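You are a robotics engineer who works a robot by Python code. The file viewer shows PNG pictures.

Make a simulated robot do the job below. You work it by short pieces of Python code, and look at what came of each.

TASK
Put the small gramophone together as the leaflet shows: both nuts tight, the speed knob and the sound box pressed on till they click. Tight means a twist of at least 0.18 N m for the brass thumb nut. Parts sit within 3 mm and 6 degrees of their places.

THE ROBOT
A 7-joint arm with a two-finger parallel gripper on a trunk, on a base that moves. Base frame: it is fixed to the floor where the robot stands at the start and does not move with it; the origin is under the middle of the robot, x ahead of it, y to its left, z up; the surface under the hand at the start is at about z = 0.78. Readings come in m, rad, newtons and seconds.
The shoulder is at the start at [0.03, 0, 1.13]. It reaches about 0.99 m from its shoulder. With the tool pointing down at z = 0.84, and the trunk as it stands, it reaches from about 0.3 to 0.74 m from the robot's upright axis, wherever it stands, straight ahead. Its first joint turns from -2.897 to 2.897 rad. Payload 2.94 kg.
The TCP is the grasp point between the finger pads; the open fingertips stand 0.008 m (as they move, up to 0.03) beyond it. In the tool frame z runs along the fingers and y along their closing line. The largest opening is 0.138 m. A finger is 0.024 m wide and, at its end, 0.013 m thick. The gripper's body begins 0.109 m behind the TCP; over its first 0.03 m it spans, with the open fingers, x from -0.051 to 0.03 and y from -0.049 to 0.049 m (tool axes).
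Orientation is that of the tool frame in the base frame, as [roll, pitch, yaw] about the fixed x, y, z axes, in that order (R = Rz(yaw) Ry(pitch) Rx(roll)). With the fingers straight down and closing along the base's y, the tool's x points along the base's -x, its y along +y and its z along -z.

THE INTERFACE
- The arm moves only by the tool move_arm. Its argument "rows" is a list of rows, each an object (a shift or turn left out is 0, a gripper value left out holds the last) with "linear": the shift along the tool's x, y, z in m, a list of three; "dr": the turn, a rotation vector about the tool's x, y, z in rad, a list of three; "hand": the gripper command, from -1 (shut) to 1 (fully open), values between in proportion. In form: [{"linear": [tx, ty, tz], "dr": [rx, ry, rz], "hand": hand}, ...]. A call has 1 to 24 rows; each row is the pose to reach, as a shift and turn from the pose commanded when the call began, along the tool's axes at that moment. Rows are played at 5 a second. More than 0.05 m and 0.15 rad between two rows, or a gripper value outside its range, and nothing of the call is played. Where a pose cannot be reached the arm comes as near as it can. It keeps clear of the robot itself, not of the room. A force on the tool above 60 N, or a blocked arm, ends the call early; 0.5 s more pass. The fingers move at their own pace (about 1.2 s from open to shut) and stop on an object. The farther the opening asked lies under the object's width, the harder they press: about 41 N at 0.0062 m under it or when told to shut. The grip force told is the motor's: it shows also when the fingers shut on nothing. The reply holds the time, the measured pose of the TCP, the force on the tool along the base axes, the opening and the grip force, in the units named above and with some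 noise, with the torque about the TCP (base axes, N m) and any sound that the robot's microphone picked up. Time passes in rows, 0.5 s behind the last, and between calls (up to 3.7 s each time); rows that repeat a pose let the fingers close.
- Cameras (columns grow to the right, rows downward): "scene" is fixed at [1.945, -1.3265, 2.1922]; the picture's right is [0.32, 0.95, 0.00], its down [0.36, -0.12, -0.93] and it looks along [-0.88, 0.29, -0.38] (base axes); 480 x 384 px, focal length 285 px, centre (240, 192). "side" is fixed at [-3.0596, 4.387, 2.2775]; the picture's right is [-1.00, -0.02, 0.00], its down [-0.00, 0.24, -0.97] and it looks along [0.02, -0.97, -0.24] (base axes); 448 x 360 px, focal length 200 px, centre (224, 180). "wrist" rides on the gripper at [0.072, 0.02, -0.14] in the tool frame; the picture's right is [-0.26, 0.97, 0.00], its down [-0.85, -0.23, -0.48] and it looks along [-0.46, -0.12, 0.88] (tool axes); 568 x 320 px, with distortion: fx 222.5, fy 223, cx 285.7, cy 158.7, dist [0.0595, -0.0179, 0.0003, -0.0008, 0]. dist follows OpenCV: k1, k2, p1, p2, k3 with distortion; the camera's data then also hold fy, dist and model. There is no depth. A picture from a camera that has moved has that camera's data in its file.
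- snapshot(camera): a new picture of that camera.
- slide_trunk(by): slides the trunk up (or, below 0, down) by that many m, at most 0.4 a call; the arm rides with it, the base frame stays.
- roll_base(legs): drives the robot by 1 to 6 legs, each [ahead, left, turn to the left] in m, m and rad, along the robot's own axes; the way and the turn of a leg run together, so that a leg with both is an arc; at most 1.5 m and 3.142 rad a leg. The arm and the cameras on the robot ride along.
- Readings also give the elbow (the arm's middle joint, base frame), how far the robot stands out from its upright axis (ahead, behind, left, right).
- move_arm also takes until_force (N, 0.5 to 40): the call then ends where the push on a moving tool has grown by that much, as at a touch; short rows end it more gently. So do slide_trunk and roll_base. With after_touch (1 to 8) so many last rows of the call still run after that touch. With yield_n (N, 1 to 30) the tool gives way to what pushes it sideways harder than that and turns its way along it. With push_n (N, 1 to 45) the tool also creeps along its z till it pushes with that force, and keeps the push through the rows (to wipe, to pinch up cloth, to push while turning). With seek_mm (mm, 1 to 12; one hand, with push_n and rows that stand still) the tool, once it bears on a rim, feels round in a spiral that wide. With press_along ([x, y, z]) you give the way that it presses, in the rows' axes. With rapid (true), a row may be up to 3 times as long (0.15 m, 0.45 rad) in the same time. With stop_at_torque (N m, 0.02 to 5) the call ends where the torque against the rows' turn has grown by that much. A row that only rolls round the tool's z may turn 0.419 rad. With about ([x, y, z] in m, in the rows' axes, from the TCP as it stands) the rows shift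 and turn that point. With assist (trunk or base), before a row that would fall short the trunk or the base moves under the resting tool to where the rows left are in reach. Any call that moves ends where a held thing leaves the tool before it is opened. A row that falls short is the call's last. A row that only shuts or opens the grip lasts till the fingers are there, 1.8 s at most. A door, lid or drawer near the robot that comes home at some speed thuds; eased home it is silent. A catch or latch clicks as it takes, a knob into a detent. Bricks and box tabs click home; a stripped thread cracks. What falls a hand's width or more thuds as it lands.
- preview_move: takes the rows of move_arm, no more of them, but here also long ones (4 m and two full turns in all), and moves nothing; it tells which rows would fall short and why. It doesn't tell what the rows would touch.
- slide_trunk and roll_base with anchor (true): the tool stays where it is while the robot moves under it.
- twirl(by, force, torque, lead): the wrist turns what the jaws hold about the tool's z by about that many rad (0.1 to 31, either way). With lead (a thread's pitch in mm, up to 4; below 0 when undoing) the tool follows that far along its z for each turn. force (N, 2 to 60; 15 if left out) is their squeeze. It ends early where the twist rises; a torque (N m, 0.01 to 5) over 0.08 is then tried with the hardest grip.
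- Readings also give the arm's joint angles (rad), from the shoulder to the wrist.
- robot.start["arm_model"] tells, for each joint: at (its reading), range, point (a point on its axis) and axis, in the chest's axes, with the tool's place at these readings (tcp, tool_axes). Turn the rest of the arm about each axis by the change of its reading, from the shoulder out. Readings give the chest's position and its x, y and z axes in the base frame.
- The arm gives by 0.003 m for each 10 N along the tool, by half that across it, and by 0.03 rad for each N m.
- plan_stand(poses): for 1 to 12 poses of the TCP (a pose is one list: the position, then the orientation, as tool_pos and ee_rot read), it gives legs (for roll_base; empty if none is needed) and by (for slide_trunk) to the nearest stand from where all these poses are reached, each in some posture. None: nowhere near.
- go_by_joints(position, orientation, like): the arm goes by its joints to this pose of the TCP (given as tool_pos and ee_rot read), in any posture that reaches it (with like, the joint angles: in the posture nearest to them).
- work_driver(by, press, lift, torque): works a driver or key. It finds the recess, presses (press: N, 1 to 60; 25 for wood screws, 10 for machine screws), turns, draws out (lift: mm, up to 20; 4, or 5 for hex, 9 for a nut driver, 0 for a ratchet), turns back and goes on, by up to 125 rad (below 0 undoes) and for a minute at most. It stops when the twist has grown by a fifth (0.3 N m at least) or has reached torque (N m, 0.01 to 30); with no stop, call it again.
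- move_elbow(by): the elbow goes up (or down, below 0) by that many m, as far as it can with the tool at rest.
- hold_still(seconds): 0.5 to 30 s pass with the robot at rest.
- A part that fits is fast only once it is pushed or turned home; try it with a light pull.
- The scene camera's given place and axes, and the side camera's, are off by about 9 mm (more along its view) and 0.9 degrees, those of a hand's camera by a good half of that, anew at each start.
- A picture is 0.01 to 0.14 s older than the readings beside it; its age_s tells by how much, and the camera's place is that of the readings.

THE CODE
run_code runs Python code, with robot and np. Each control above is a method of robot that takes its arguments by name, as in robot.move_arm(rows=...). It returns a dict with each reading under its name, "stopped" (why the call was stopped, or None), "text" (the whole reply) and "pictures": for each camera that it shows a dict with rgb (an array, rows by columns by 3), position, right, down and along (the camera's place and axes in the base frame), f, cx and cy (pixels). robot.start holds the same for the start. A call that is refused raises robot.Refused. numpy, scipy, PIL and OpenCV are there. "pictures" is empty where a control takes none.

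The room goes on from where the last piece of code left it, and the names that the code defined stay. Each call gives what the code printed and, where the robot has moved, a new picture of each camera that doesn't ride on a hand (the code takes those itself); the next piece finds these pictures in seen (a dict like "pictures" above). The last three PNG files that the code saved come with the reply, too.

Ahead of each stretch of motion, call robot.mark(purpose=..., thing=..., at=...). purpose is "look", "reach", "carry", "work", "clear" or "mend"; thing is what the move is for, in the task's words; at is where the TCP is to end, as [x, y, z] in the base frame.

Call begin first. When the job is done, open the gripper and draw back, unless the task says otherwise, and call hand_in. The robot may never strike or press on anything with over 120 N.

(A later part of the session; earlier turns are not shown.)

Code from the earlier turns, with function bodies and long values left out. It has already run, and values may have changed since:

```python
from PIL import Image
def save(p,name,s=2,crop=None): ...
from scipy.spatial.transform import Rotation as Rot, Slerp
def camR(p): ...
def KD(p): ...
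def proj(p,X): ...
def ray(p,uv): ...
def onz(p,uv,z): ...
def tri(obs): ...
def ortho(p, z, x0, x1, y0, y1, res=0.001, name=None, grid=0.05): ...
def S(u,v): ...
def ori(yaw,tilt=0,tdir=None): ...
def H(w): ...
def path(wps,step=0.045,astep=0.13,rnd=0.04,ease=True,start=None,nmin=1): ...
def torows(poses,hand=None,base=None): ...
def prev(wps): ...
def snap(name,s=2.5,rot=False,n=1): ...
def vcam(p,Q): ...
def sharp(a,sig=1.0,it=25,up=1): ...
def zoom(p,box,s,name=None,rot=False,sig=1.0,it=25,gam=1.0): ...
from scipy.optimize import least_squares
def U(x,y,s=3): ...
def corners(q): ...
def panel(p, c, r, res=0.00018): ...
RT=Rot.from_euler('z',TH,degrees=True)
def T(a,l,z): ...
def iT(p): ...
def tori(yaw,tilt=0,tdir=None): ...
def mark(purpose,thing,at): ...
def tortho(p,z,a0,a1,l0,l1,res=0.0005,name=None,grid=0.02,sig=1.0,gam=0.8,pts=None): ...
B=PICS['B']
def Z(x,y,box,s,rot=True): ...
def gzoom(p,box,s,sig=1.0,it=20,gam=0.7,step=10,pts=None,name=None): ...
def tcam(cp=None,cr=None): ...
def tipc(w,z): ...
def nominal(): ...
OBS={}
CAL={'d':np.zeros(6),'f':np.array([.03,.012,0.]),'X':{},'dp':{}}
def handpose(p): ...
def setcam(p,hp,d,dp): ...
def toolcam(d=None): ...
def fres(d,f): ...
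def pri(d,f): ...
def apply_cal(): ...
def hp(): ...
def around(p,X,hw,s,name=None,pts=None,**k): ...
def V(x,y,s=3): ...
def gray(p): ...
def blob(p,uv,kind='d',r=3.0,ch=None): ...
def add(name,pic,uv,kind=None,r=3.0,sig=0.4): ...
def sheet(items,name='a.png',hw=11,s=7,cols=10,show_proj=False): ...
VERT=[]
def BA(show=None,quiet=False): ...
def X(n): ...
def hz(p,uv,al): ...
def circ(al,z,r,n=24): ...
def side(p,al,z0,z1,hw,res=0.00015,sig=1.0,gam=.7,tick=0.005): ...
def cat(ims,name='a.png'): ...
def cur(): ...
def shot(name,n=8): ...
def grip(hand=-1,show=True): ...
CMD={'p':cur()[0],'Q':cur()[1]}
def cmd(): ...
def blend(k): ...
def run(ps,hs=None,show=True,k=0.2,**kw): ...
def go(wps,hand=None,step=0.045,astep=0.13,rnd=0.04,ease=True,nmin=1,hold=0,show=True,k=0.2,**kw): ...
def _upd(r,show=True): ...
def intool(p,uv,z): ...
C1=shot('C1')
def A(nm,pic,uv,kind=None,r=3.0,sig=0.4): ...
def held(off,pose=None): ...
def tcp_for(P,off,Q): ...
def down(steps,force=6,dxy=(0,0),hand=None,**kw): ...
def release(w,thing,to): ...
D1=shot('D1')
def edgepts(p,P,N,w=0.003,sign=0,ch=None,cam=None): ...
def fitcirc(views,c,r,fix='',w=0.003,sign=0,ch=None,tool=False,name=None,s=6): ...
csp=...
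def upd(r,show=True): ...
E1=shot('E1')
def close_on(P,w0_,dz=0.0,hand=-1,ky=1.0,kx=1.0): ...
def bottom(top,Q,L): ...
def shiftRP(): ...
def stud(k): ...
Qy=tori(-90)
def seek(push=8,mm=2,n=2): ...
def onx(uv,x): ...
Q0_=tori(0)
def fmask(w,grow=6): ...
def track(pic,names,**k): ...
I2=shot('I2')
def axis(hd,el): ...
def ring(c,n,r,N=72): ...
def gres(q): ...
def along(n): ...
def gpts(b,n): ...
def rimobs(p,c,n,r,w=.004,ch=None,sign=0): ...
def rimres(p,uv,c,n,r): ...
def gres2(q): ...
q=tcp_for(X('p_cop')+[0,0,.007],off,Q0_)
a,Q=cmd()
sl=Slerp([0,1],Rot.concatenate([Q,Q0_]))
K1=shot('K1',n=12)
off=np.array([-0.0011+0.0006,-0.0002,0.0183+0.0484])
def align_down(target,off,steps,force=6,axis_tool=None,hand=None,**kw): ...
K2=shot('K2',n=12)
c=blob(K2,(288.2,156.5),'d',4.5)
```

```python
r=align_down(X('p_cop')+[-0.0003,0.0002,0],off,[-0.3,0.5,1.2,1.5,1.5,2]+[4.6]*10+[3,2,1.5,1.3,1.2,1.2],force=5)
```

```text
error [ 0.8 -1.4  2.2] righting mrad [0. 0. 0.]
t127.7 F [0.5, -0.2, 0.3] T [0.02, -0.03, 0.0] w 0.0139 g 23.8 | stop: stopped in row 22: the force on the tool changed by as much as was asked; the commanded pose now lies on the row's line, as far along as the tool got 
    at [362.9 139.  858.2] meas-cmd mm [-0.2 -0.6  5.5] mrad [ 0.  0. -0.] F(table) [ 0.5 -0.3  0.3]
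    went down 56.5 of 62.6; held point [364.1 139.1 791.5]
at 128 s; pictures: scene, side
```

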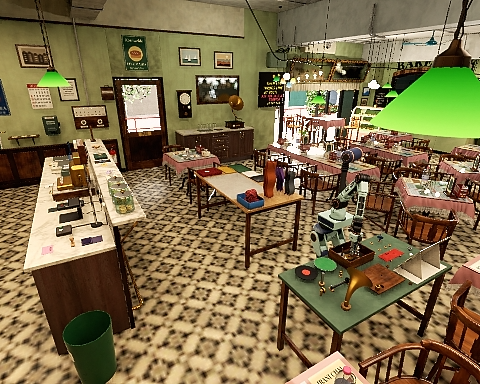

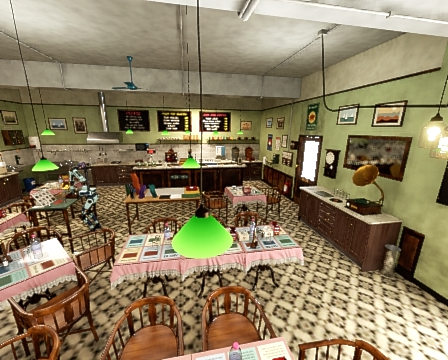

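```python
K3=shot('K3',n=8)
h=iT(cmd()[0]); b=X('spin')
release(0.028,'copper gear',T(h[0],h[1],0.93))
K4=shot('K4',n=8)
track('K4',['p_spin','btip','p_brs','tt','rh_bar','rh_sR','nut1'],name=None)
cat([gzoom(p,(215,100,345,200),6) for p in(K3,K4)],'b.png')
P=X('p_cop'); fitcirc([(K4,100,260),(K4,-15,15)],[P[0],P[1],0.8255],0.0307,fix='alr')
print(hz(K4,blob(K4,(288.4,156.9),'d',4.5),P))
```

```text
K3 hand [363.  138.8 857.5] yaw -0.1 z [0.0111 0.0031]
K4 hand [363.4 140.5 857.6] yaw -0.1 z [0.0112 0.0026]
K4 hand [363.  140.  856.8] z [0.011  0.0026] res {'p_spin': 0.2, 'btip': 0.1, 'rh_bar': 0.4, 'rh_sR': 0.2, 'nut1': 0.4}
circle [363.94 139.35 825.05  30.7 ] mad 0.50 75
(np.float64(0.8376), np.float64(0.0005))
at 128 s; pictures: scene, side, b.png
```

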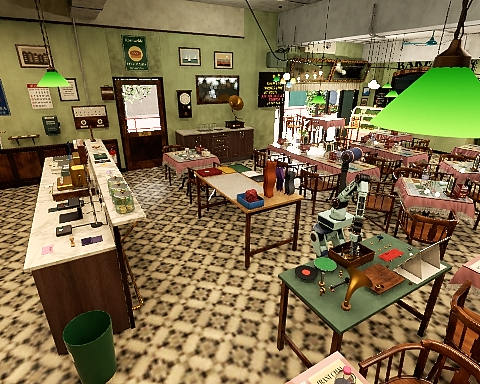

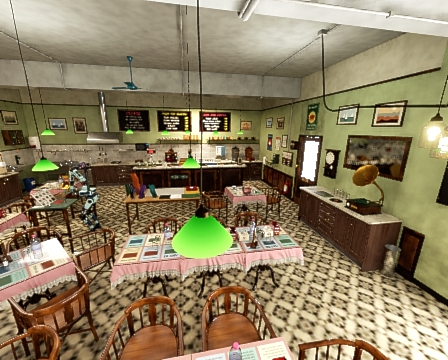

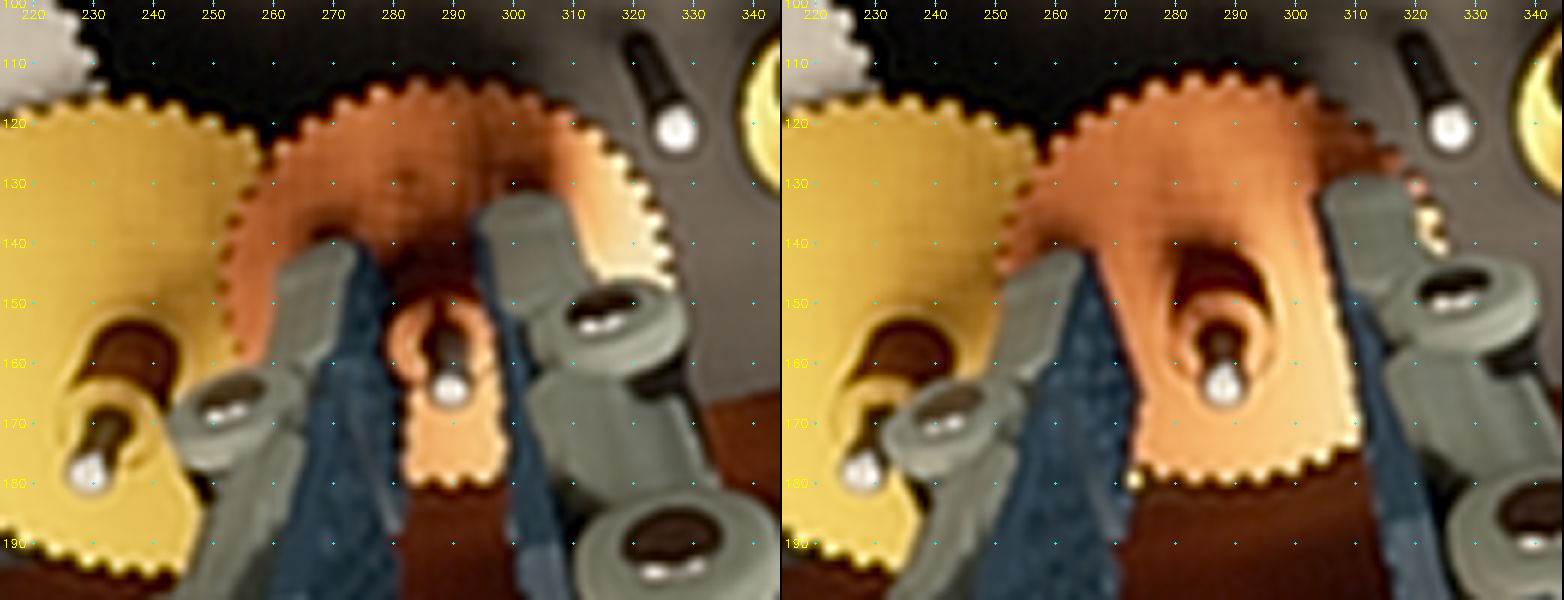

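```python
h=iT(cmd()[0]); b=X('spin')
mark('reach','blue spindle gear',T(b[0],b[1],0.875))
go([(T(h[0],h[1],0.945),Q0_),(T(b[0]+.003,b[1]-0.02,0.965),Q0_),(T(b[0],b[1],0.925),Q0_),(T(b[0],b[1],0.895),Q0_),(T(b[0],b[1],0.875),Q0_)],hand=H(0.03),rnd=0.03)
M1=shot('M1')
gzoom(M1,(150,60,450,320),3,step=20,name='b.png')
track('M1',['rh_bar','rh_brs','rh_cop','rh_sR','rh_spin','rh_sL','rh_gov','nut1'],show=['spin'])
zw=M1['hand'][0][2]-csp[2]
ct=fitcirc([(M1,-110,110)],[0,0,zw],csp[3],fix='z',w=.005,ch=(-.5,0,.8),sign=-1,tool=True); print(M1['hand'][1].inv().apply(T(*csp[:3])-M1['hand'][0])*1000)
```

```text
t131.8 F [-0.2, 0.9, 0.6] T [-0.01, 0.02, 0.04] w 0.0298 g 0.1 | stop: None 
    at [295.5 594.1 874.1] meas-cmd mm [-2.1  0.9 -0.9] mrad [-5.  2.  5.] F(table) [-0.   0.9  0.6]
M1 hand [296.  594.2 873.6] yaw 0.2 z [-0.0015 -0.0036]
spin      [297.5 593.2 896.9] sd [0.4 0.4 0.7] B:0.2 G1:0.2
M1 hand [296.  594.1 873.6] z [-0.0015 -0.0036] res {'rh_gov': 0.0}
circle [-0.85 -0.05 50.92 25.44] mad 0.34 67
[-1.4505  0.2214 50.9185]
at 132 s; pictures: scene, side, b.png, a.png
```

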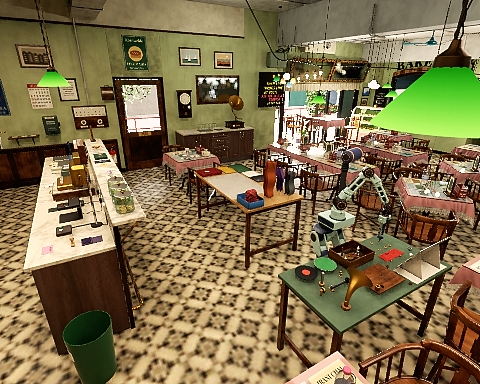

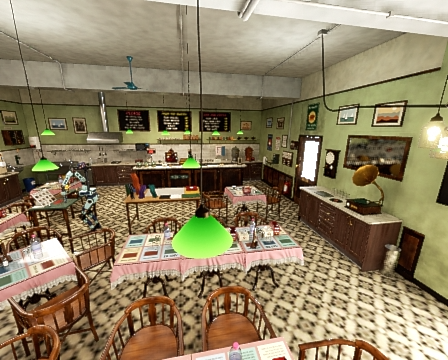

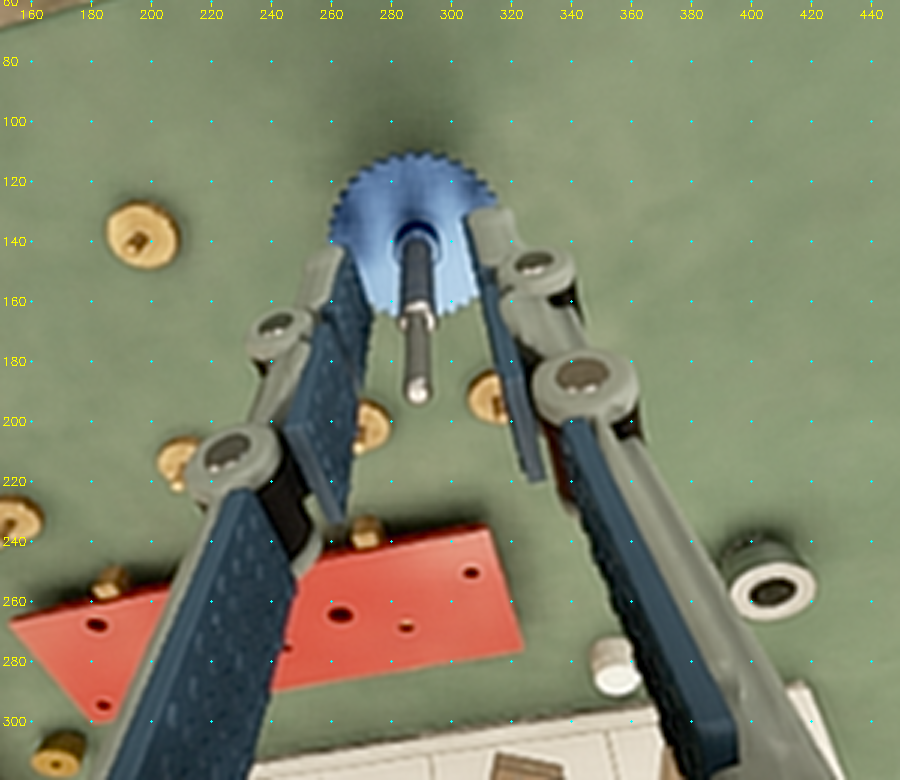

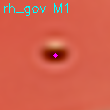

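```python
del OBS['rh_gov']['M1']
def lift_go(lifts,wps,hand=None,step=0.04,astep=0.13,rnd=0.03,**kw):
    a,Q=cmd(); ps=[(a+[0,0,z/1000],Q) for z in np.cumsum(lifts)]
    ps+=path(wps,step,astep,rnd,True,start=ps[-1])
    while ps:
        n=len(ps) if len(ps)<=24 else min(24,(len(ps)+1)//2)
        r=run(ps[:n],hand,n==len(ps),**kw); ps=ps[n:]
        if r['stopped']: break
    return r
grip(H(0.004))
M2=shot('M2')
ct=fitcirc([(M2,-75,75)],[0,0,zw],csp[3],fix='z',w=.004,ch=(-.5,0,.8),sign=-1,tool=True)
zt=M2['hand'][0][2]-X('spin')[2]; c=blob(M2,(289,189.5),'b',5); print(c,intool(M2,c,zt)*1000)
off=bottom(ct[:3],M2['hand'][1],csp[2]-0.782); print(off*1000)
OBS['spin_old']=OBS.pop('spin'); CAL['X']['spin_old']=CAL['X']['spin']; VERT.remove(('spin','spsh')); VERT.append(('spin_old','spsh'))
h=iT(cmd()[0]); q=tcp_for(X('p_spin')+[0,0,.007],off,Q0_)
mark('carry','blue spindle gear',q-[0,0,0.045])
lift_go([4,8,12],[(T(h[0],h[1],0.985),Q0_),(q+[0,0,0.055],Q0_),(q+[0,0,0.012],Q0_),(q,Q0_)])
M3=shot('M3')
gzoom(M3,(100,20,480,240),3.5,step=20,name='b.png')
track('M3',['p_cop','p_brs','p_gov','tt','nut1','btip','kpin','bh_brk','bh_spin','rh_bar','rh_sR'],show=['p_spin'])
ct2=fitcirc([(M3,-75,75)],[0,0,zw],csp[3],fix='z',w=.004,ch=(-1,0,1),sign=-1,tool=True)
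print(intool(M3,blob(M3,c,'b',5),zt)*1000,'bore',held(off)*1000)
```

```text
t132.8 F [0.1, 0.4, 0.1] T [-0.01, 0.0, 0.0] w 0.0101 g 34.5 | stop: None 
M2 hand [295.7 594.  873.5] yaw 0.2 z [-0.0014 -0.0035]
circle [-2.99  0.34 50.92 26.89] mad 0.27 60
[289.0738 191.7469] [ -2.6586  -0.5484 -23.4391]
[-3.0459  0.343  91.6127]
t137.4 F [0.1, -0.1, -1.5] T [0.01, 0.0, 0.01] w 0.0101 g 34.7 | stop: None 
    at [346.4 173.3 925.7] meas-cmd mm [ 1.6 -0.  -1.2] mrad [-7.  2.  5.] F(table) [ 0.1 -0.1 -1.5]
M3 hand [345.8 173.2 925.2] yaw 0.3 z [-0.0016 -0.006 ]
p_spin    [347.9 173.7 828.3] sd [0.3 0.3 0.7] B:0.1 C1:0.2 C2:0.1 D3:0.2 C3:0.1 H3:0.1 I3:0.1 K1:0.1 K2:0.0 K4:0.2
M3 hand [345.8 173.  925. ] z [-0.0014 -0.0053] res {'p_brs': 0.0, 'tt': 0.2, 'nut1': 0.1, 'btip': 0.2, 'rh_bar': 0.1, 'rh_sR': 0.1}
circle [-2.47  0.48 50.92 26.73] mad 0.35 60
[ -2.8156  -0.4159 -23.4391] bore [348.6775 172.844  833.4221]
at 137 s; pictures: scene, side, b.png, a.png
```

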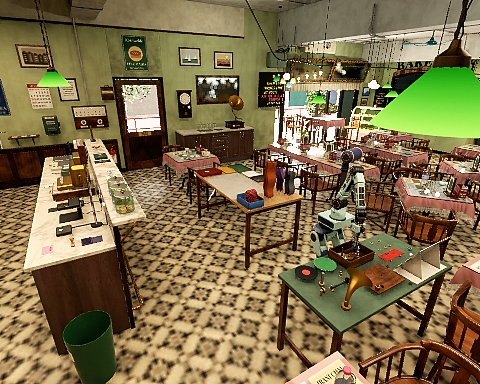

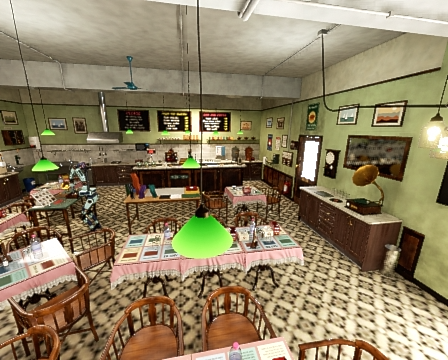

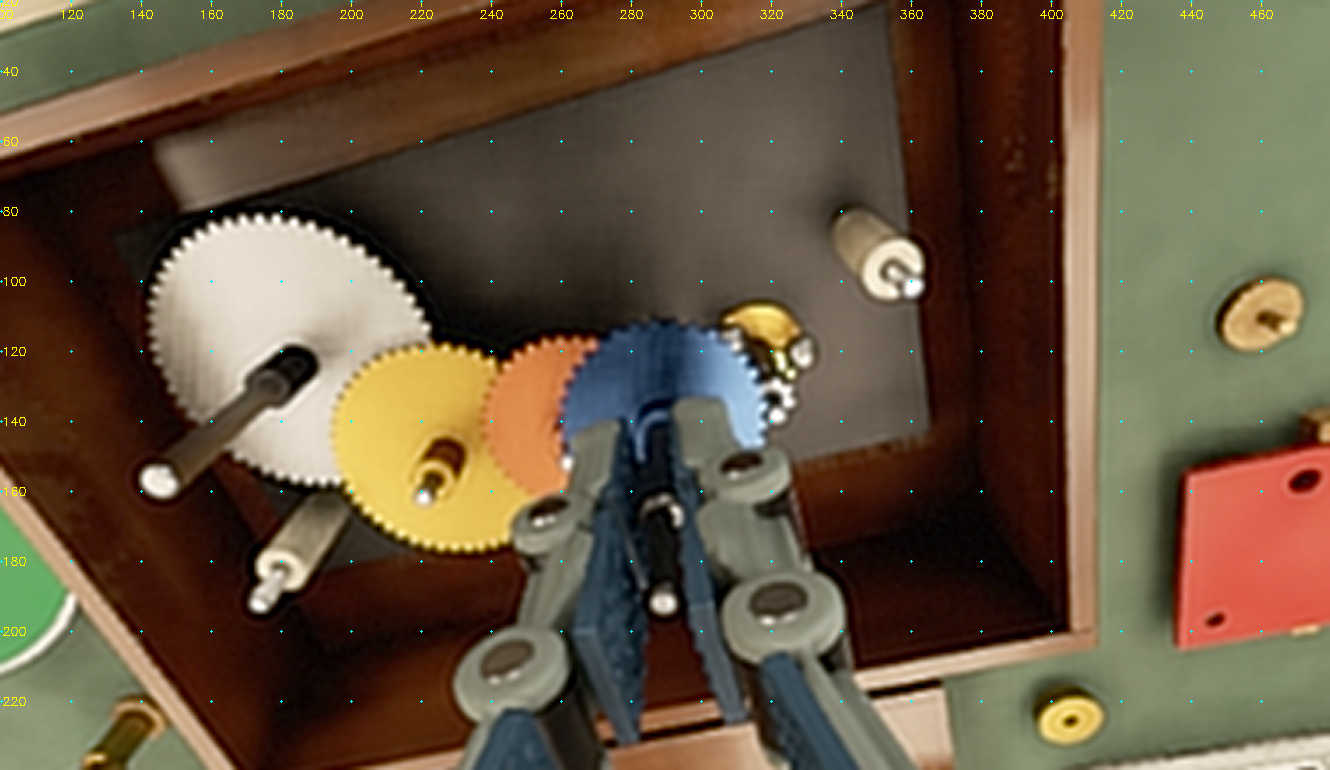

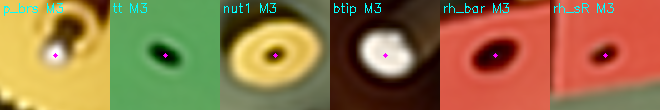

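```python
off=np.array([-0.0017,0.0002,0.0916])
r=align_down(X('p_spin'),off,[0.7,1.3,1.5,1.5,1.5,1.5,1.5,2]+[4]*6+[2.5,2,1.5,1.5,1.3,1.2,1.2,1.2],force=5,axis_tool=[0.007,0,1])
```

```text
error [-0.2  0.5 -5.1] righting mrad [ 5. -8.  0.]
t142.2 F [0.1, 0.0, 0.0] T [0.02, -0.03, -0.01] w 0.0101 g 34.6 | stop: stopped in row 21: the force on the tool changed by as much as was asked; the commanded pose now lies on the row's line, as far along as the tool got 
    at [344.  174.5 882.5] meas-cmd mm [-0.9  0.6  3.7] mrad [-0. -8.  2.] F(table) [ 0.1 -0.   0. ]
    went down 42.5 of 47.9; held point [347.2 175.1 790.9]
at 142 s; pictures: scene, side
```

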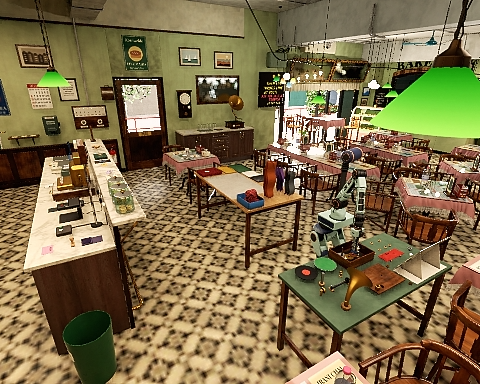

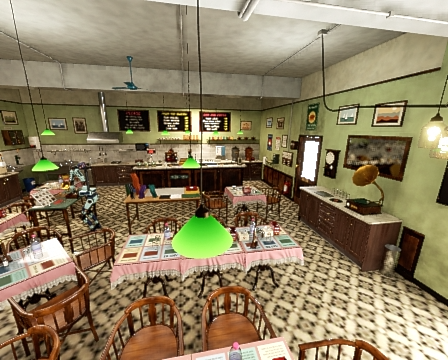

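```python
zp=X('rh_cop')[2]; print(zp,{k:(X('rh_'+k)*1000).round(1) for k in('sL','gov','spin','cop','brs','bar','sR')})
ims=[tortho(p,zp,0.44,0.55,0.34,0.60,0.0003,grid=0.02) for p in(E1,C1,D1,B)]
Image.fromarray(np.vstack([np.hstack(ims[:2]),np.hstack(ims[2:])])).save('a.png')
```

```text
0.795189334518626 {'sL': array([479. , 571.8, 795.2]), 'gov': array([508.9, 532.2, 795.3]), 'spin': array([492.2, 503.6, 795. ]), 'cop': array([508.3, 469.1, 795.2]), 'brs': array([508.4, 422.1, 795.2]), 'bar': array([467.2, 387.3, 795.1]), 'sR': array([527.4, 360.8, 795.3])}
at 142 s; pictures: a.png
```

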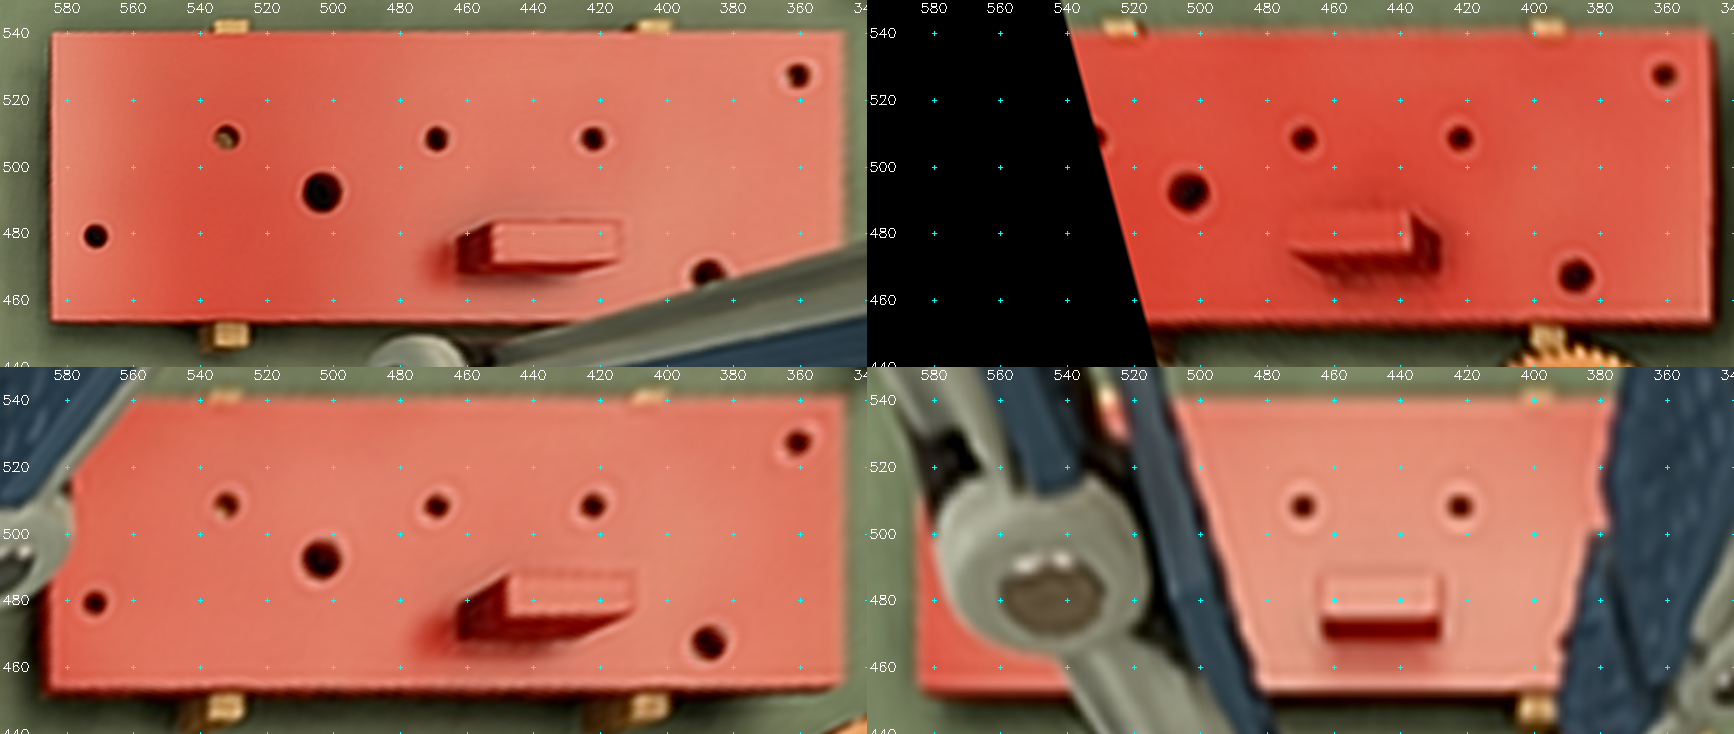

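```python
h=iT(cmd()[0]); b=np.array([0.474,0.4455,0.807])
release(0.028,'blue spindle gear',T(h[0],h[1],0.95))
M4=shot('M4',n=6)
mark('reach','red plate',T(b[0],b[1],0.827))
go([(T(h[0],h[1],0.965),Q0_),(T(b[0]-.01,b[1]-0.02,0.93),tori(-85)),(T(b[0],b[1],0.865),Qy),(T(b[0],b[1],0.84),Qy),(T(b[0],b[1],0.829),Qy)],hand=H(0.03),rnd=0.03)
N1=shot('N1')
cat([gzoom(M4,(200,90,370,230),4),gzoom(N1,(150,0,450,320),3,step=20)],'b.png')
track('N1',['rh_bar','rh_brs','rh_cop','rh_sR','rh_spin','rh_sL','nut1','kpin','bh_spin','btip'])
```

```text
M4 hand [344.4 173.6 882.1] yaw 0.2 z [0.0156 0.0042]
t146.9 F [0.4, -0.9, 2.7] T [0.01, -0.09, 0.03] w 0.03 g 0.1 | stop: None 
    at [475.5 444.9 825.4] meas-cmd mm [ 1.5 -0.6 -3.6] mrad [ 1. -1. -4.] F(table) [ 0.2 -1.   2.7]
N1 hand [476.  444.2 824.8] yaw -90.2 z [0.0005 0.0007]
skip rh_spin [ 3.  -2.9]
N1 hand [475.6 444.  825.1] z [0.0005 0.0005] res {'rh_bar': 0.1, 'rh_cop': 0.1, 'nut1': 0.1}
at 147 s; pictures: scene, side, b.png, a.png
```

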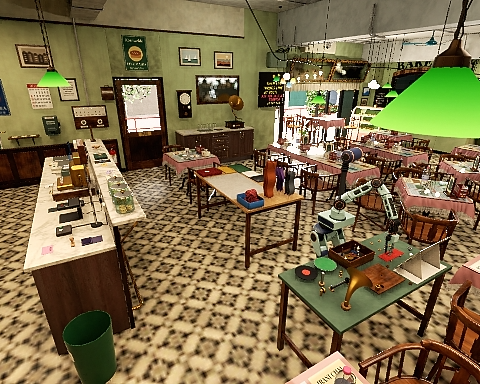

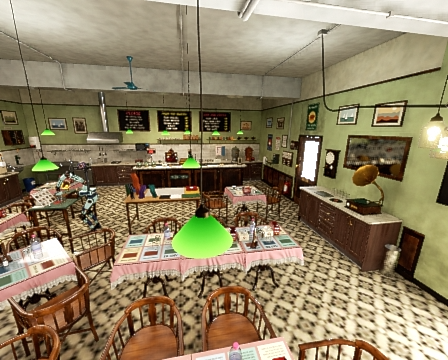

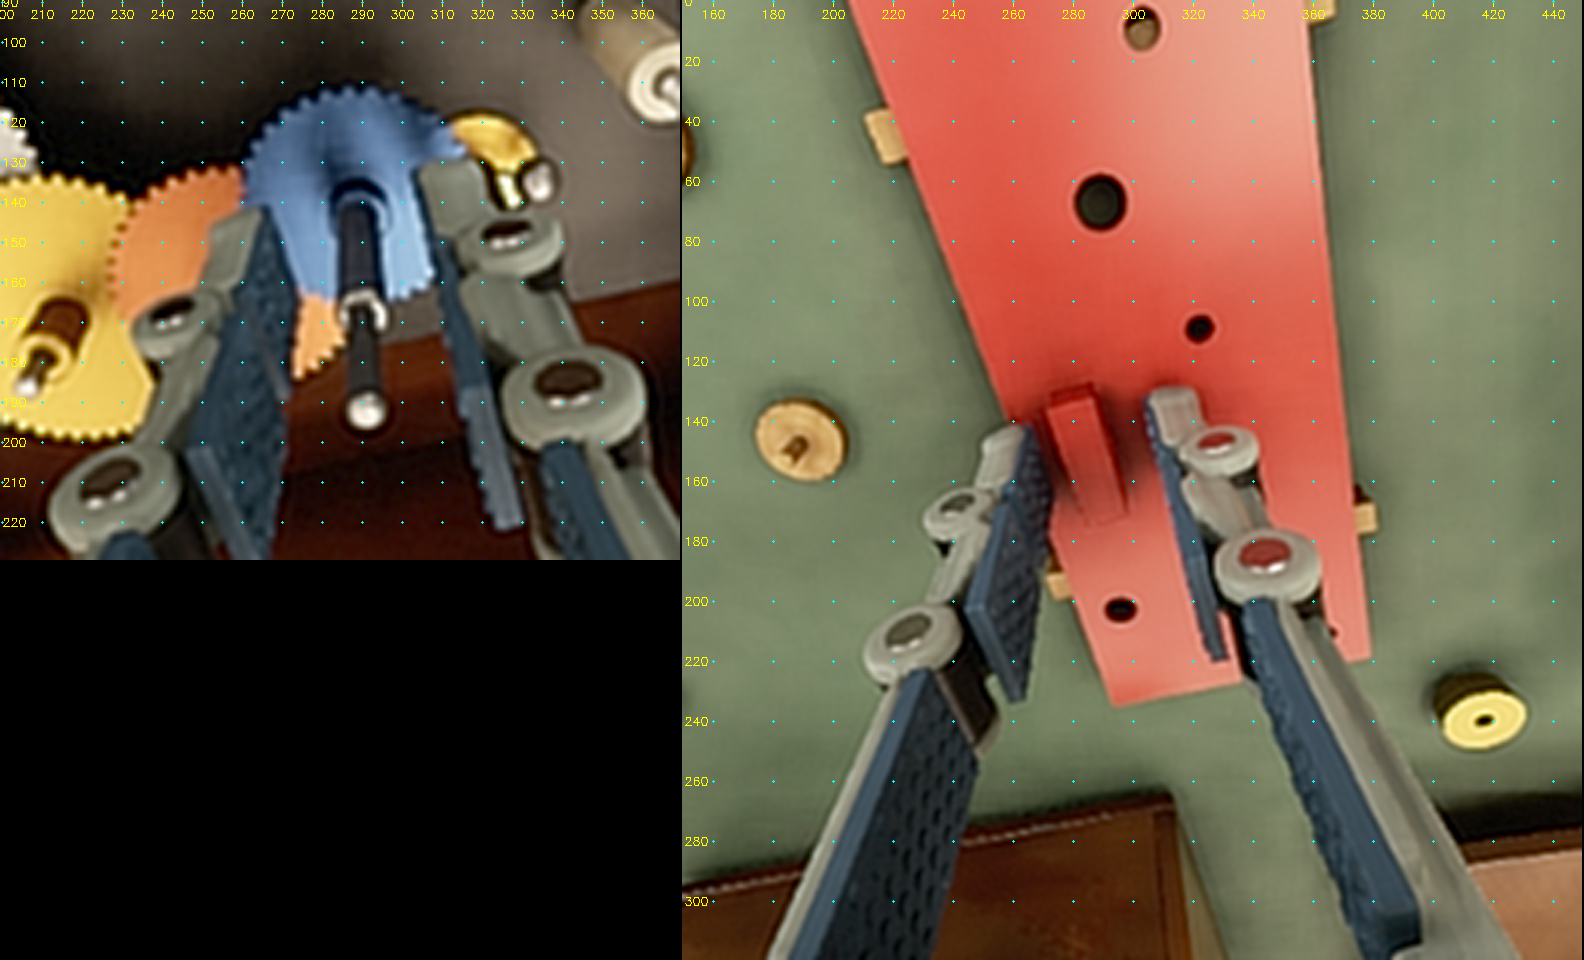

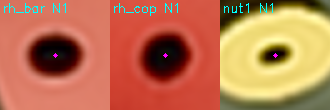

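```python
def run(ps,hs=None,show=True,k=0.2,**kw):
    p0=cmd()[0]
    r=robot.move_arm(rows=torows(ps,hs,cmd()),**kw); st=r['stopped'] or ''; txt=r['text']; upd(r,show or bool(st))
    CMD['p'],CMD['Q']=np.array(ps[-1][0],float),ps[-1][1]
    if "row's line" in st:
        P=np.array([p0]+[p for p,_ in ps]); m=cur()[0]; best=(9,None,None)
        for i in range(len(ps)):
            v=P[i+1]-P[i]; t=np.clip((m-P[i])@v/max(v@v,1e-12),0,1); c=P[i]+t*v
            if np.linalg.norm(c-m)<best[0]: best=(np.linalg.norm(c-m),c,ps[i][1])
        CMD['p'],CMD['Q']=best[1],best[2]
    d=iT(cur()[0]-CMD['p'])*1000; dr=RT.inv().apply((cur()[1]*CMD['Q'].inv()).as_rotvec())*1000
    if show: print('    at',(hp()*1000).round(1),'meas-cmd mm',d.round(1),'mrad',dr.round(0),'F(table)',iT(r.get('mean force',r['ft_force'])).round(1))
    special=(st and "row's line" not in st) or 'now the measured' in txt or any(x in kw for x in('push_n','yield_n','seek_mm','after_touch')) or np.abs(d).max()>6
    blend(1.0 if special else k)
    return r
add('rh_spin','N1',(289,67),'d',11); add('rh_gov','N1',(302.8,8.8),sig=.6); BA([],quiet=True)
print(hp()*1000,iT(cmd()[0])*1000)
CMD['p']=cur()[0]-[0,0,0.0006]
mark('reach','red plate',T(b[0],b[1],0.8268))
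close_on(b,0.030,dz=0.002,ky=0.8,kx=0.8)
N2=shot('N2')
track('N2',['nut1','kpin','bh_spin'],name=None)
RH={k:X('rh_'+k).copy() for k in('sL','gov','spin','cop','brs','bar','sR')}
gzoom(N2,(150,0,450,320),3,step=20,name='b.png',pts=proj(N2,np.array([T(*v) for v in RH.values()])));
```

```text
[475.5699 444.1539 825.3342] [474.2904 445.3885 828.28  ]
offset in tool [ 1.3 -1.6 18.3]
t148.7 F [0.2, -0.7, -0.7] T [-0.08, 0.05, -0.01] w 0.012 g 40.6 | stop: None 
    at [473.9 446.9 827.1] meas-cmd mm [-0.4  1.7  0.4] mrad [-2. 12. -4.] F(table) [-0.2  0.2  0.3]
N2 hand [473.8 446.1 827.2] yaw -90.2 z [-0.011  -0.0026]
N2 hand [474.2 446.  827.4] z [-0.0108 -0.0028] res {'nut1': 0.1}
at 149 s; pictures: scene, side, b.png
```

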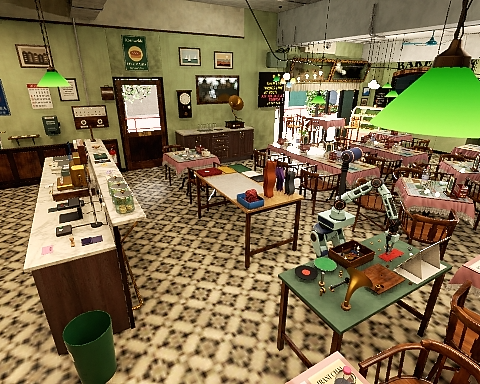

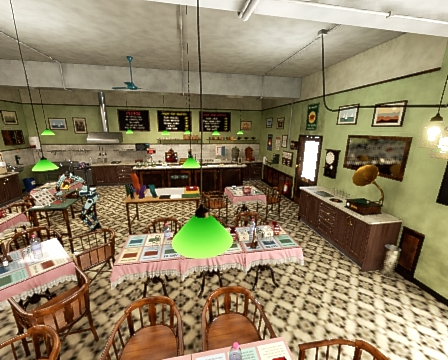

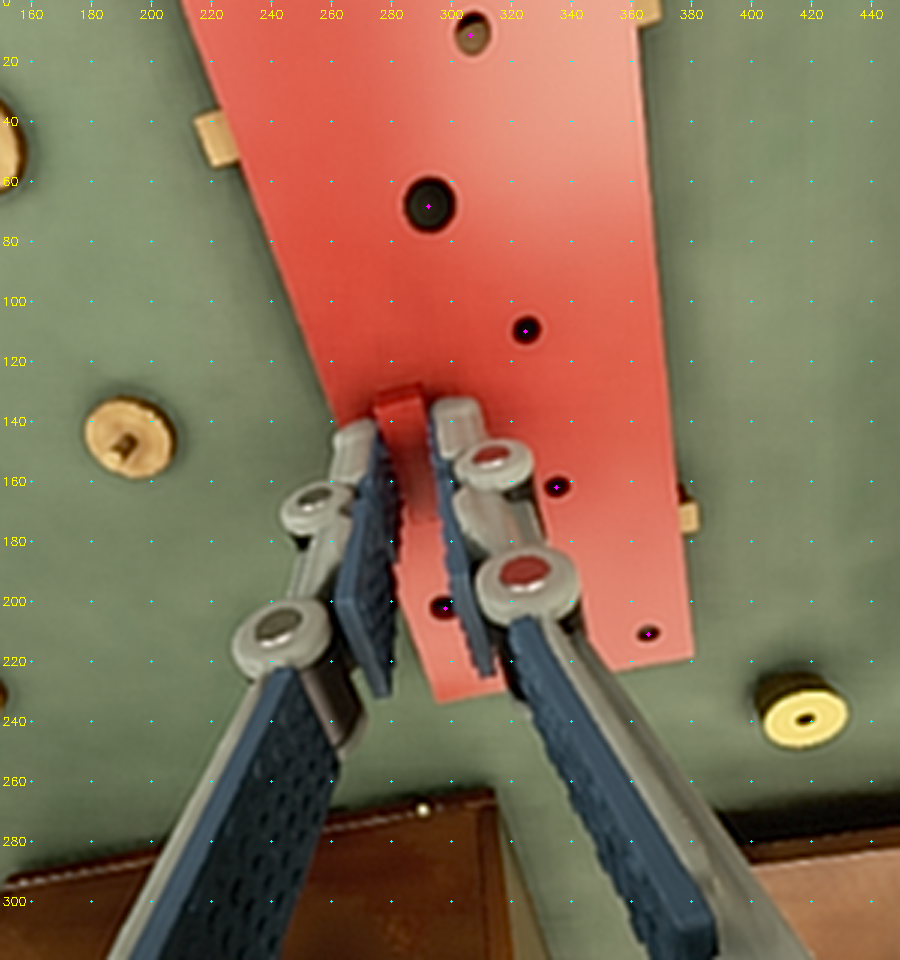

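```python
for k in RH: OBS['old_rh_'+k]=OBS['rh_'+k]
for k in RH: del OBS['old_rh_'+k]
SH=shiftRP().copy()
mark('carry','red plate',T(0.329,0.116,0.876))
a,Q=cmd(); r=run([(a+[0,0,z/1000],Q) for z in np.cumsum([2,4,7,10,12,12,8,4])])
N3=shot('N3')
HR={'spin':11,'cop':6,'brs':5,'sR':4}
def fitpose(p,model,uv,sig,x0,prior=None):
    """pose (rotvec,t) of a model in the tool frame"""
    c=toolcam()
    def res(x):
        e=((proj(c,Rot.from_rotvec(x[:3]).apply(model)+x[3:])-uv)/np.array(sig)[:,None]).ravel()
        return e if prior is None else np.r_[e,(x-x0)/prior]
    s=least_squares(res,x0,x_scale=[.01]*3+[.001]*3); print('res',s.fun.round(1),'sd',(np.sqrt(np.diag(np.linalg.inv(s.jac.T@s.jac)))*1000).round(1)); return s.x
# model: holes in the tool frame as gripped, about the handle
ah,Qh=N2['hand']; hc=Qh.inv().apply(T(0.474,0.4455,0.801)-ah)
MP={k:Qh.inv().apply(T(*v)-ah)-hc for k,v in RH.items()}
def plate_in_hand(p,x0):
    c=toolcam(); ks=list(HR); M=np.array([MP[k] for k in ks]); pr=proj(c,Rot.from_rotvec(x0[:3]).apply(M)+x0[3:])
    uv=np.array([blob(p,u,'d',HR[k],ch=p['f32'][...,0]-p['f32'][...,1]) for u,k in zip(pr,ks)]); print((uv-pr).round(2).tolist())
    return fitpose(p,M,uv,[.2]*4,x0,np.array([.03]*3+[.001]*3))
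x0=np.r_[0,0,0,hc]; xa=plate_in_hand(N2,x0); xb=plate_in_hand(N3,x0); print(xa*1000,xb*1000)
gzoom(N3,(150,0,450,320),3,step=20,name='b.png',pts=proj(toolcam(),Rot.from_rotvec(xb[:3]).apply(np.array(list(MP.values())))+xb[3:]));
```

```text
t150.6 F [-0.2, -0.2, -2.3] T [-0.08, 0.02, -0.03] w 0.012 g 41.0 | stop: None 
    at [473.3 445.5 888.3] meas-cmd mm [-0.9 -0.2  2.5] mrad [-6.  8. -1.] F(table) [-0.2 -0.2 -2.3]
N3 hand [473.7 445.3 888.2] yaw -90.1 z [-0.0112 -0.005 ]
[[0.73, -0.49], [0.67, -0.37], [0.32, -0.19], [0.06, -0.21]]
res [ 0.1 -0.1 -0.3  0.3  0.1 -0.2  0.   0.   0.   0.1  0.1  0.2  0.4 -0.1] sd [20.4  8.3  1.5  0.2  0.1  0.7]
[[0.85, -0.6], [0.61, -0.51], [0.33, -0.45], [-0.11, -0.42]]
res [ 0.  -0.1 -0.   0.2 -0.2  0.1  0.2 -0.1  0.2  0.   0.1  0.3  0.5  0.2] sd [20.5  8.3  1.5  0.2  0.2  0.7]
[ 0.3073  2.5581  3.2958 -0.149   0.5289 26.3592] [ 4.8855  0.8639  4.029  -0.1379  0.5938 26.6246]
at 151 s; pictures: scene, side, b.png
```

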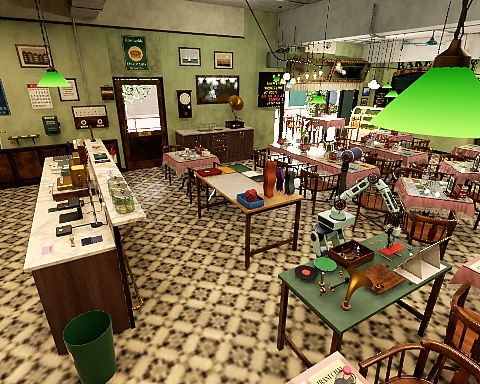

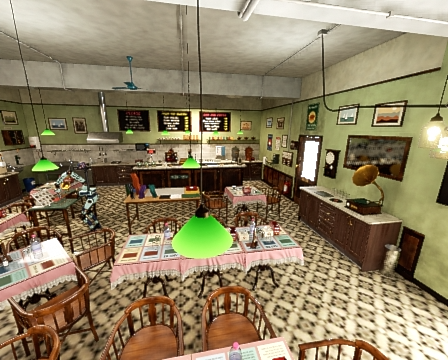

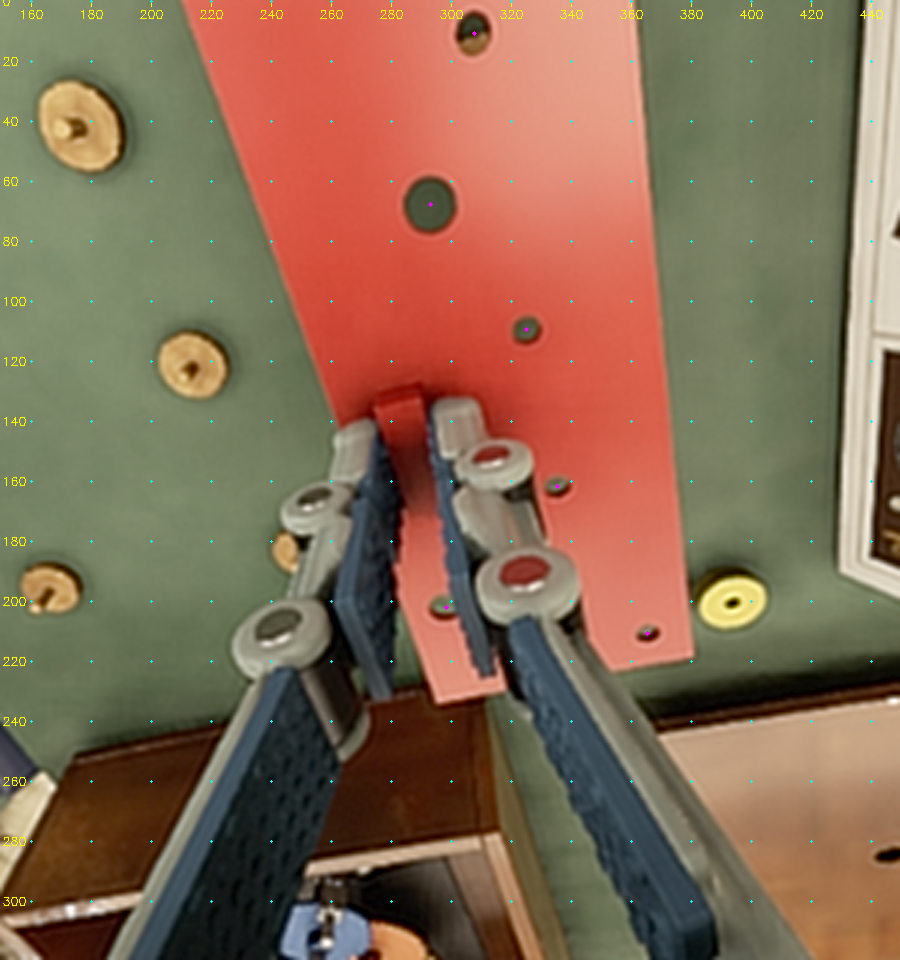

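```python
PIN={'sL':'sL','gov':'p_gov','spin':'p_spin','cop':'p_cop','brs':'p_brs','bar':'p_bar','sR':'sR'}
def plate_tool(x): return np.array([Rot.from_rotvec(x[:3]).apply(MP[k])+x[3:] for k in PIN])
def plate_goal(x,ztop):
    M=plate_tool(x); G=np.array([T(*X(PIN[k])[:2],ztop) for k in PIN])
    Q,_=Rot.align_vectors(G-G.mean(0),M-M.mean(0)); return G.mean(0)-Q.apply(M.mean(0)),Q
def plate_err(x):
    a,Q=cur(); W=iT(a+Q.apply(plate_tool(x)))
    for k,w in zip(PIN,W): print('   %-5s'%k,((w-X(PIN[k]))*1000)[:2].round(1),'z %.1f'%(w[2]*1000))
xb[0]=0.003
q,Qp=plate_goal(xb,0.9145); print(iT(q),(RT.inv()*Qp).as_matrix()[:,2])
h=iT(cmd()[0])
mark('carry','red plate',q-[0,0,0.071])
go([(T(h[0]-.01,h[1]-.01,0.972),Qp),(q+[0,0,0.026],Qp),(q+[0,0,0.008],Qp),(q,Qp)],step=0.032,rnd=0.025)
N4=shot('N4')
track('N4',['kpin','bh_brk','bh_spin','tt'],name=None)
plate_err(xb)
gzoom(N4,(0,0,568,320),3,step=20,name='b.png',pts=proj(N4,np.array([CAL['X'][n] for n in('cFR','cNR','cFL','cNL','btip','sR')]+[T(*X('p_spin')[:2],.9044)])));
```

```text
[0.3293 0.116  0.9471] [-0.0108 -0.0037 -0.9999]
t154.2 F [0.0, -0.7, -2.8] T [-0.04, 0.06, -0.01] w 0.012 g 40.5 | stop: None 
    at [330.9 115.5 949.6] meas-cmd mm [ 1.6 -0.5  2.5] mrad [-2.  1. -2.] F(table) [-0.1 -0.7 -2.8]
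N4 hand [330.8 114.3 948.9] yaw -90.1 z [-0.0114 -0.0054]
N4 hand [330.5 114.1 948.5] z [-0.0124 -0.0053] res {'kpin': 0.4, 'bh_brk': 0.6}
   sL    [ 1.3 -1.7] z 915.7
   gov   [ 1.3 -2. ] z 915.7
   spin  [ 1.3 -1.8] z 915.6
   cop   [ 1.1 -2. ] z 915.7
   brs   [ 1.  -2.1] z 915.8
   bar   [ 0.9 -2. ] z 916.0
   sR    [ 0.9 -2.1] z 916.0
at 154 s; pictures: scene, side, b.png
```

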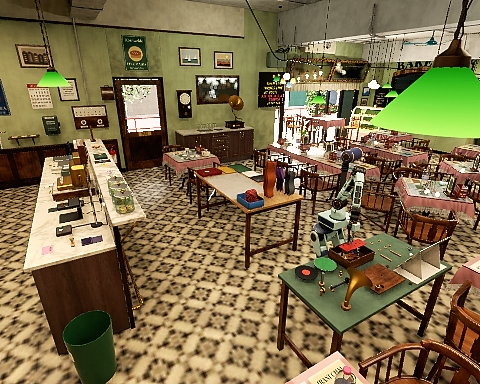

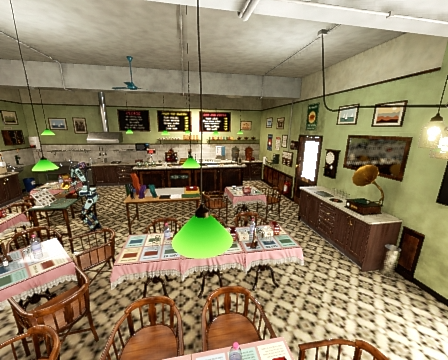

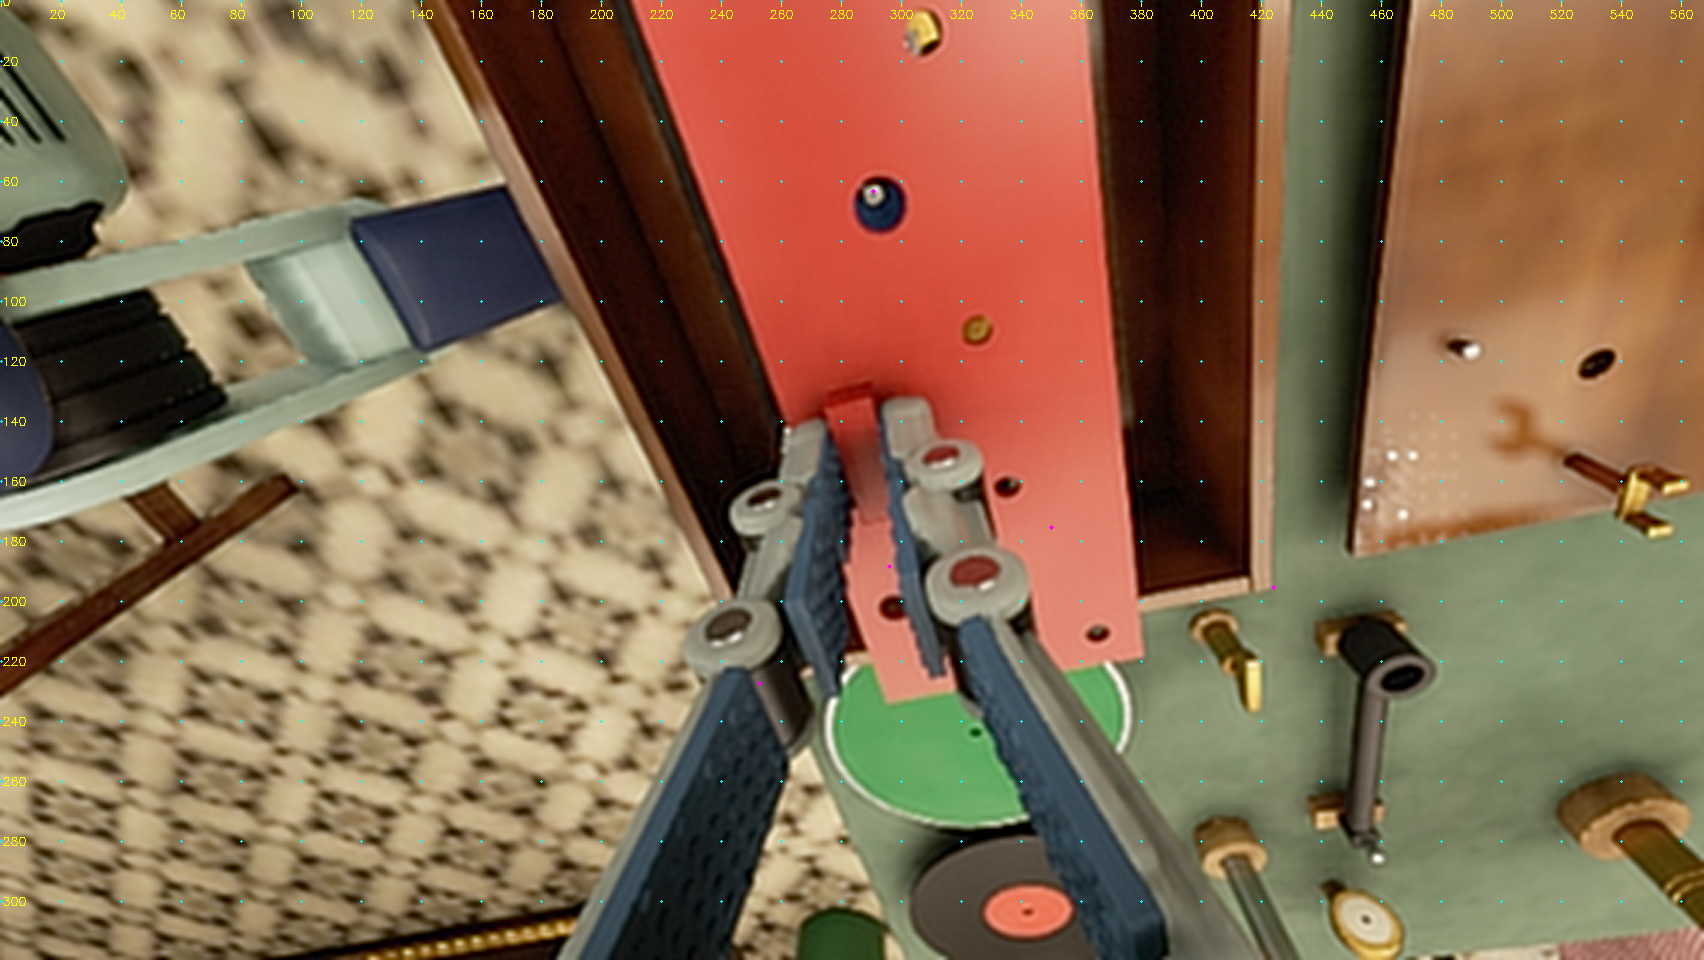

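```python
add('tt','N4',(324.8,243.6),'d',3); add('rec','N4',(342,303.5),sig=.6); add('cFR','N4',(423.8,196),sig=.6); BA([],quiet=True)
def to_goal(goal,steps,force=6,gain=0.85,hand=None):
    """correct toward goal (pos,Q) as seen from the measured pose, and lower by steps"""
    a,Q=cmd(); ah,Qh=cur(); e=(goal[0]-ah)*gain; e[2]=0; dR=Rot.from_rotvec((goal[1]*Qh.inv()).as_rotvec()*gain)
    print('corr',(iT(e)*1000).round(1),(iT(dR.as_rotvec())*1000).round(1))
    z=np.cumsum(steps)/1000
    r=run([(a+e-[0,0,t],dR*Q) for t in z],hand,until_force=force)
    print('    went down %.1f of %.1f'%((ah[2]-cur()[0][2])*1000,z[-1]*1000)); return r
r=to_goal(plate_goal(xb,0.9),[2,3,3,3,3,2,2,2,3,4,4,3,3,3,3,3,2],force=5)
N5=shot('N5')
track('N5',['kpin','bh_brk','bh_spin','tt'],name=None)
plate_err(xb)
gzoom(N5,(220,0,568,320),3.5,step=20,name='b.png',pts=proj(N5,np.array([CAL['X'][n] for n in('cFR','cNR','btip','sR','tt','rec')]+[T(*X('p_spin')[:2],.9044)])));
```

```text
corr [-1.2  1.7  0. ] [ 1.3 -1.4  1.6]
t158.1 F [0.2, -0.1, -3.0] T [-0.07, 0.02, -0.03] w 0.012 g 40.8 | stop: None 
    at [329.4 117.8 900.4] meas-cmd mm [1.  0.2 0.8] mrad [-2.  2. -3.] F(table) [ 0.2 -0.1 -3. ]
    went down 47.8 of 48.0
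N5 hand [329.1 116.9 900.1] yaw -90.2 z [-0.011  -0.0051]
N5 hand [328.7 116.7 899.9] z [-0.0115 -0.0051] res {'kpin': 0.1}
   sL    [-0.3  0.9] z 867.1
   gov   [-0.3  0.6] z 867.2
   spin  [-0.4  0.7] z 867.0
   cop   [-0.6  0.5] z 867.2
   brs   [-0.7  0.4] z 867.2
   bar   [-0.8  0.6] z 867.4
   sR    [-0.9  0.4] z 867.4
at 158 s; pictures: scene, side, b.png
```

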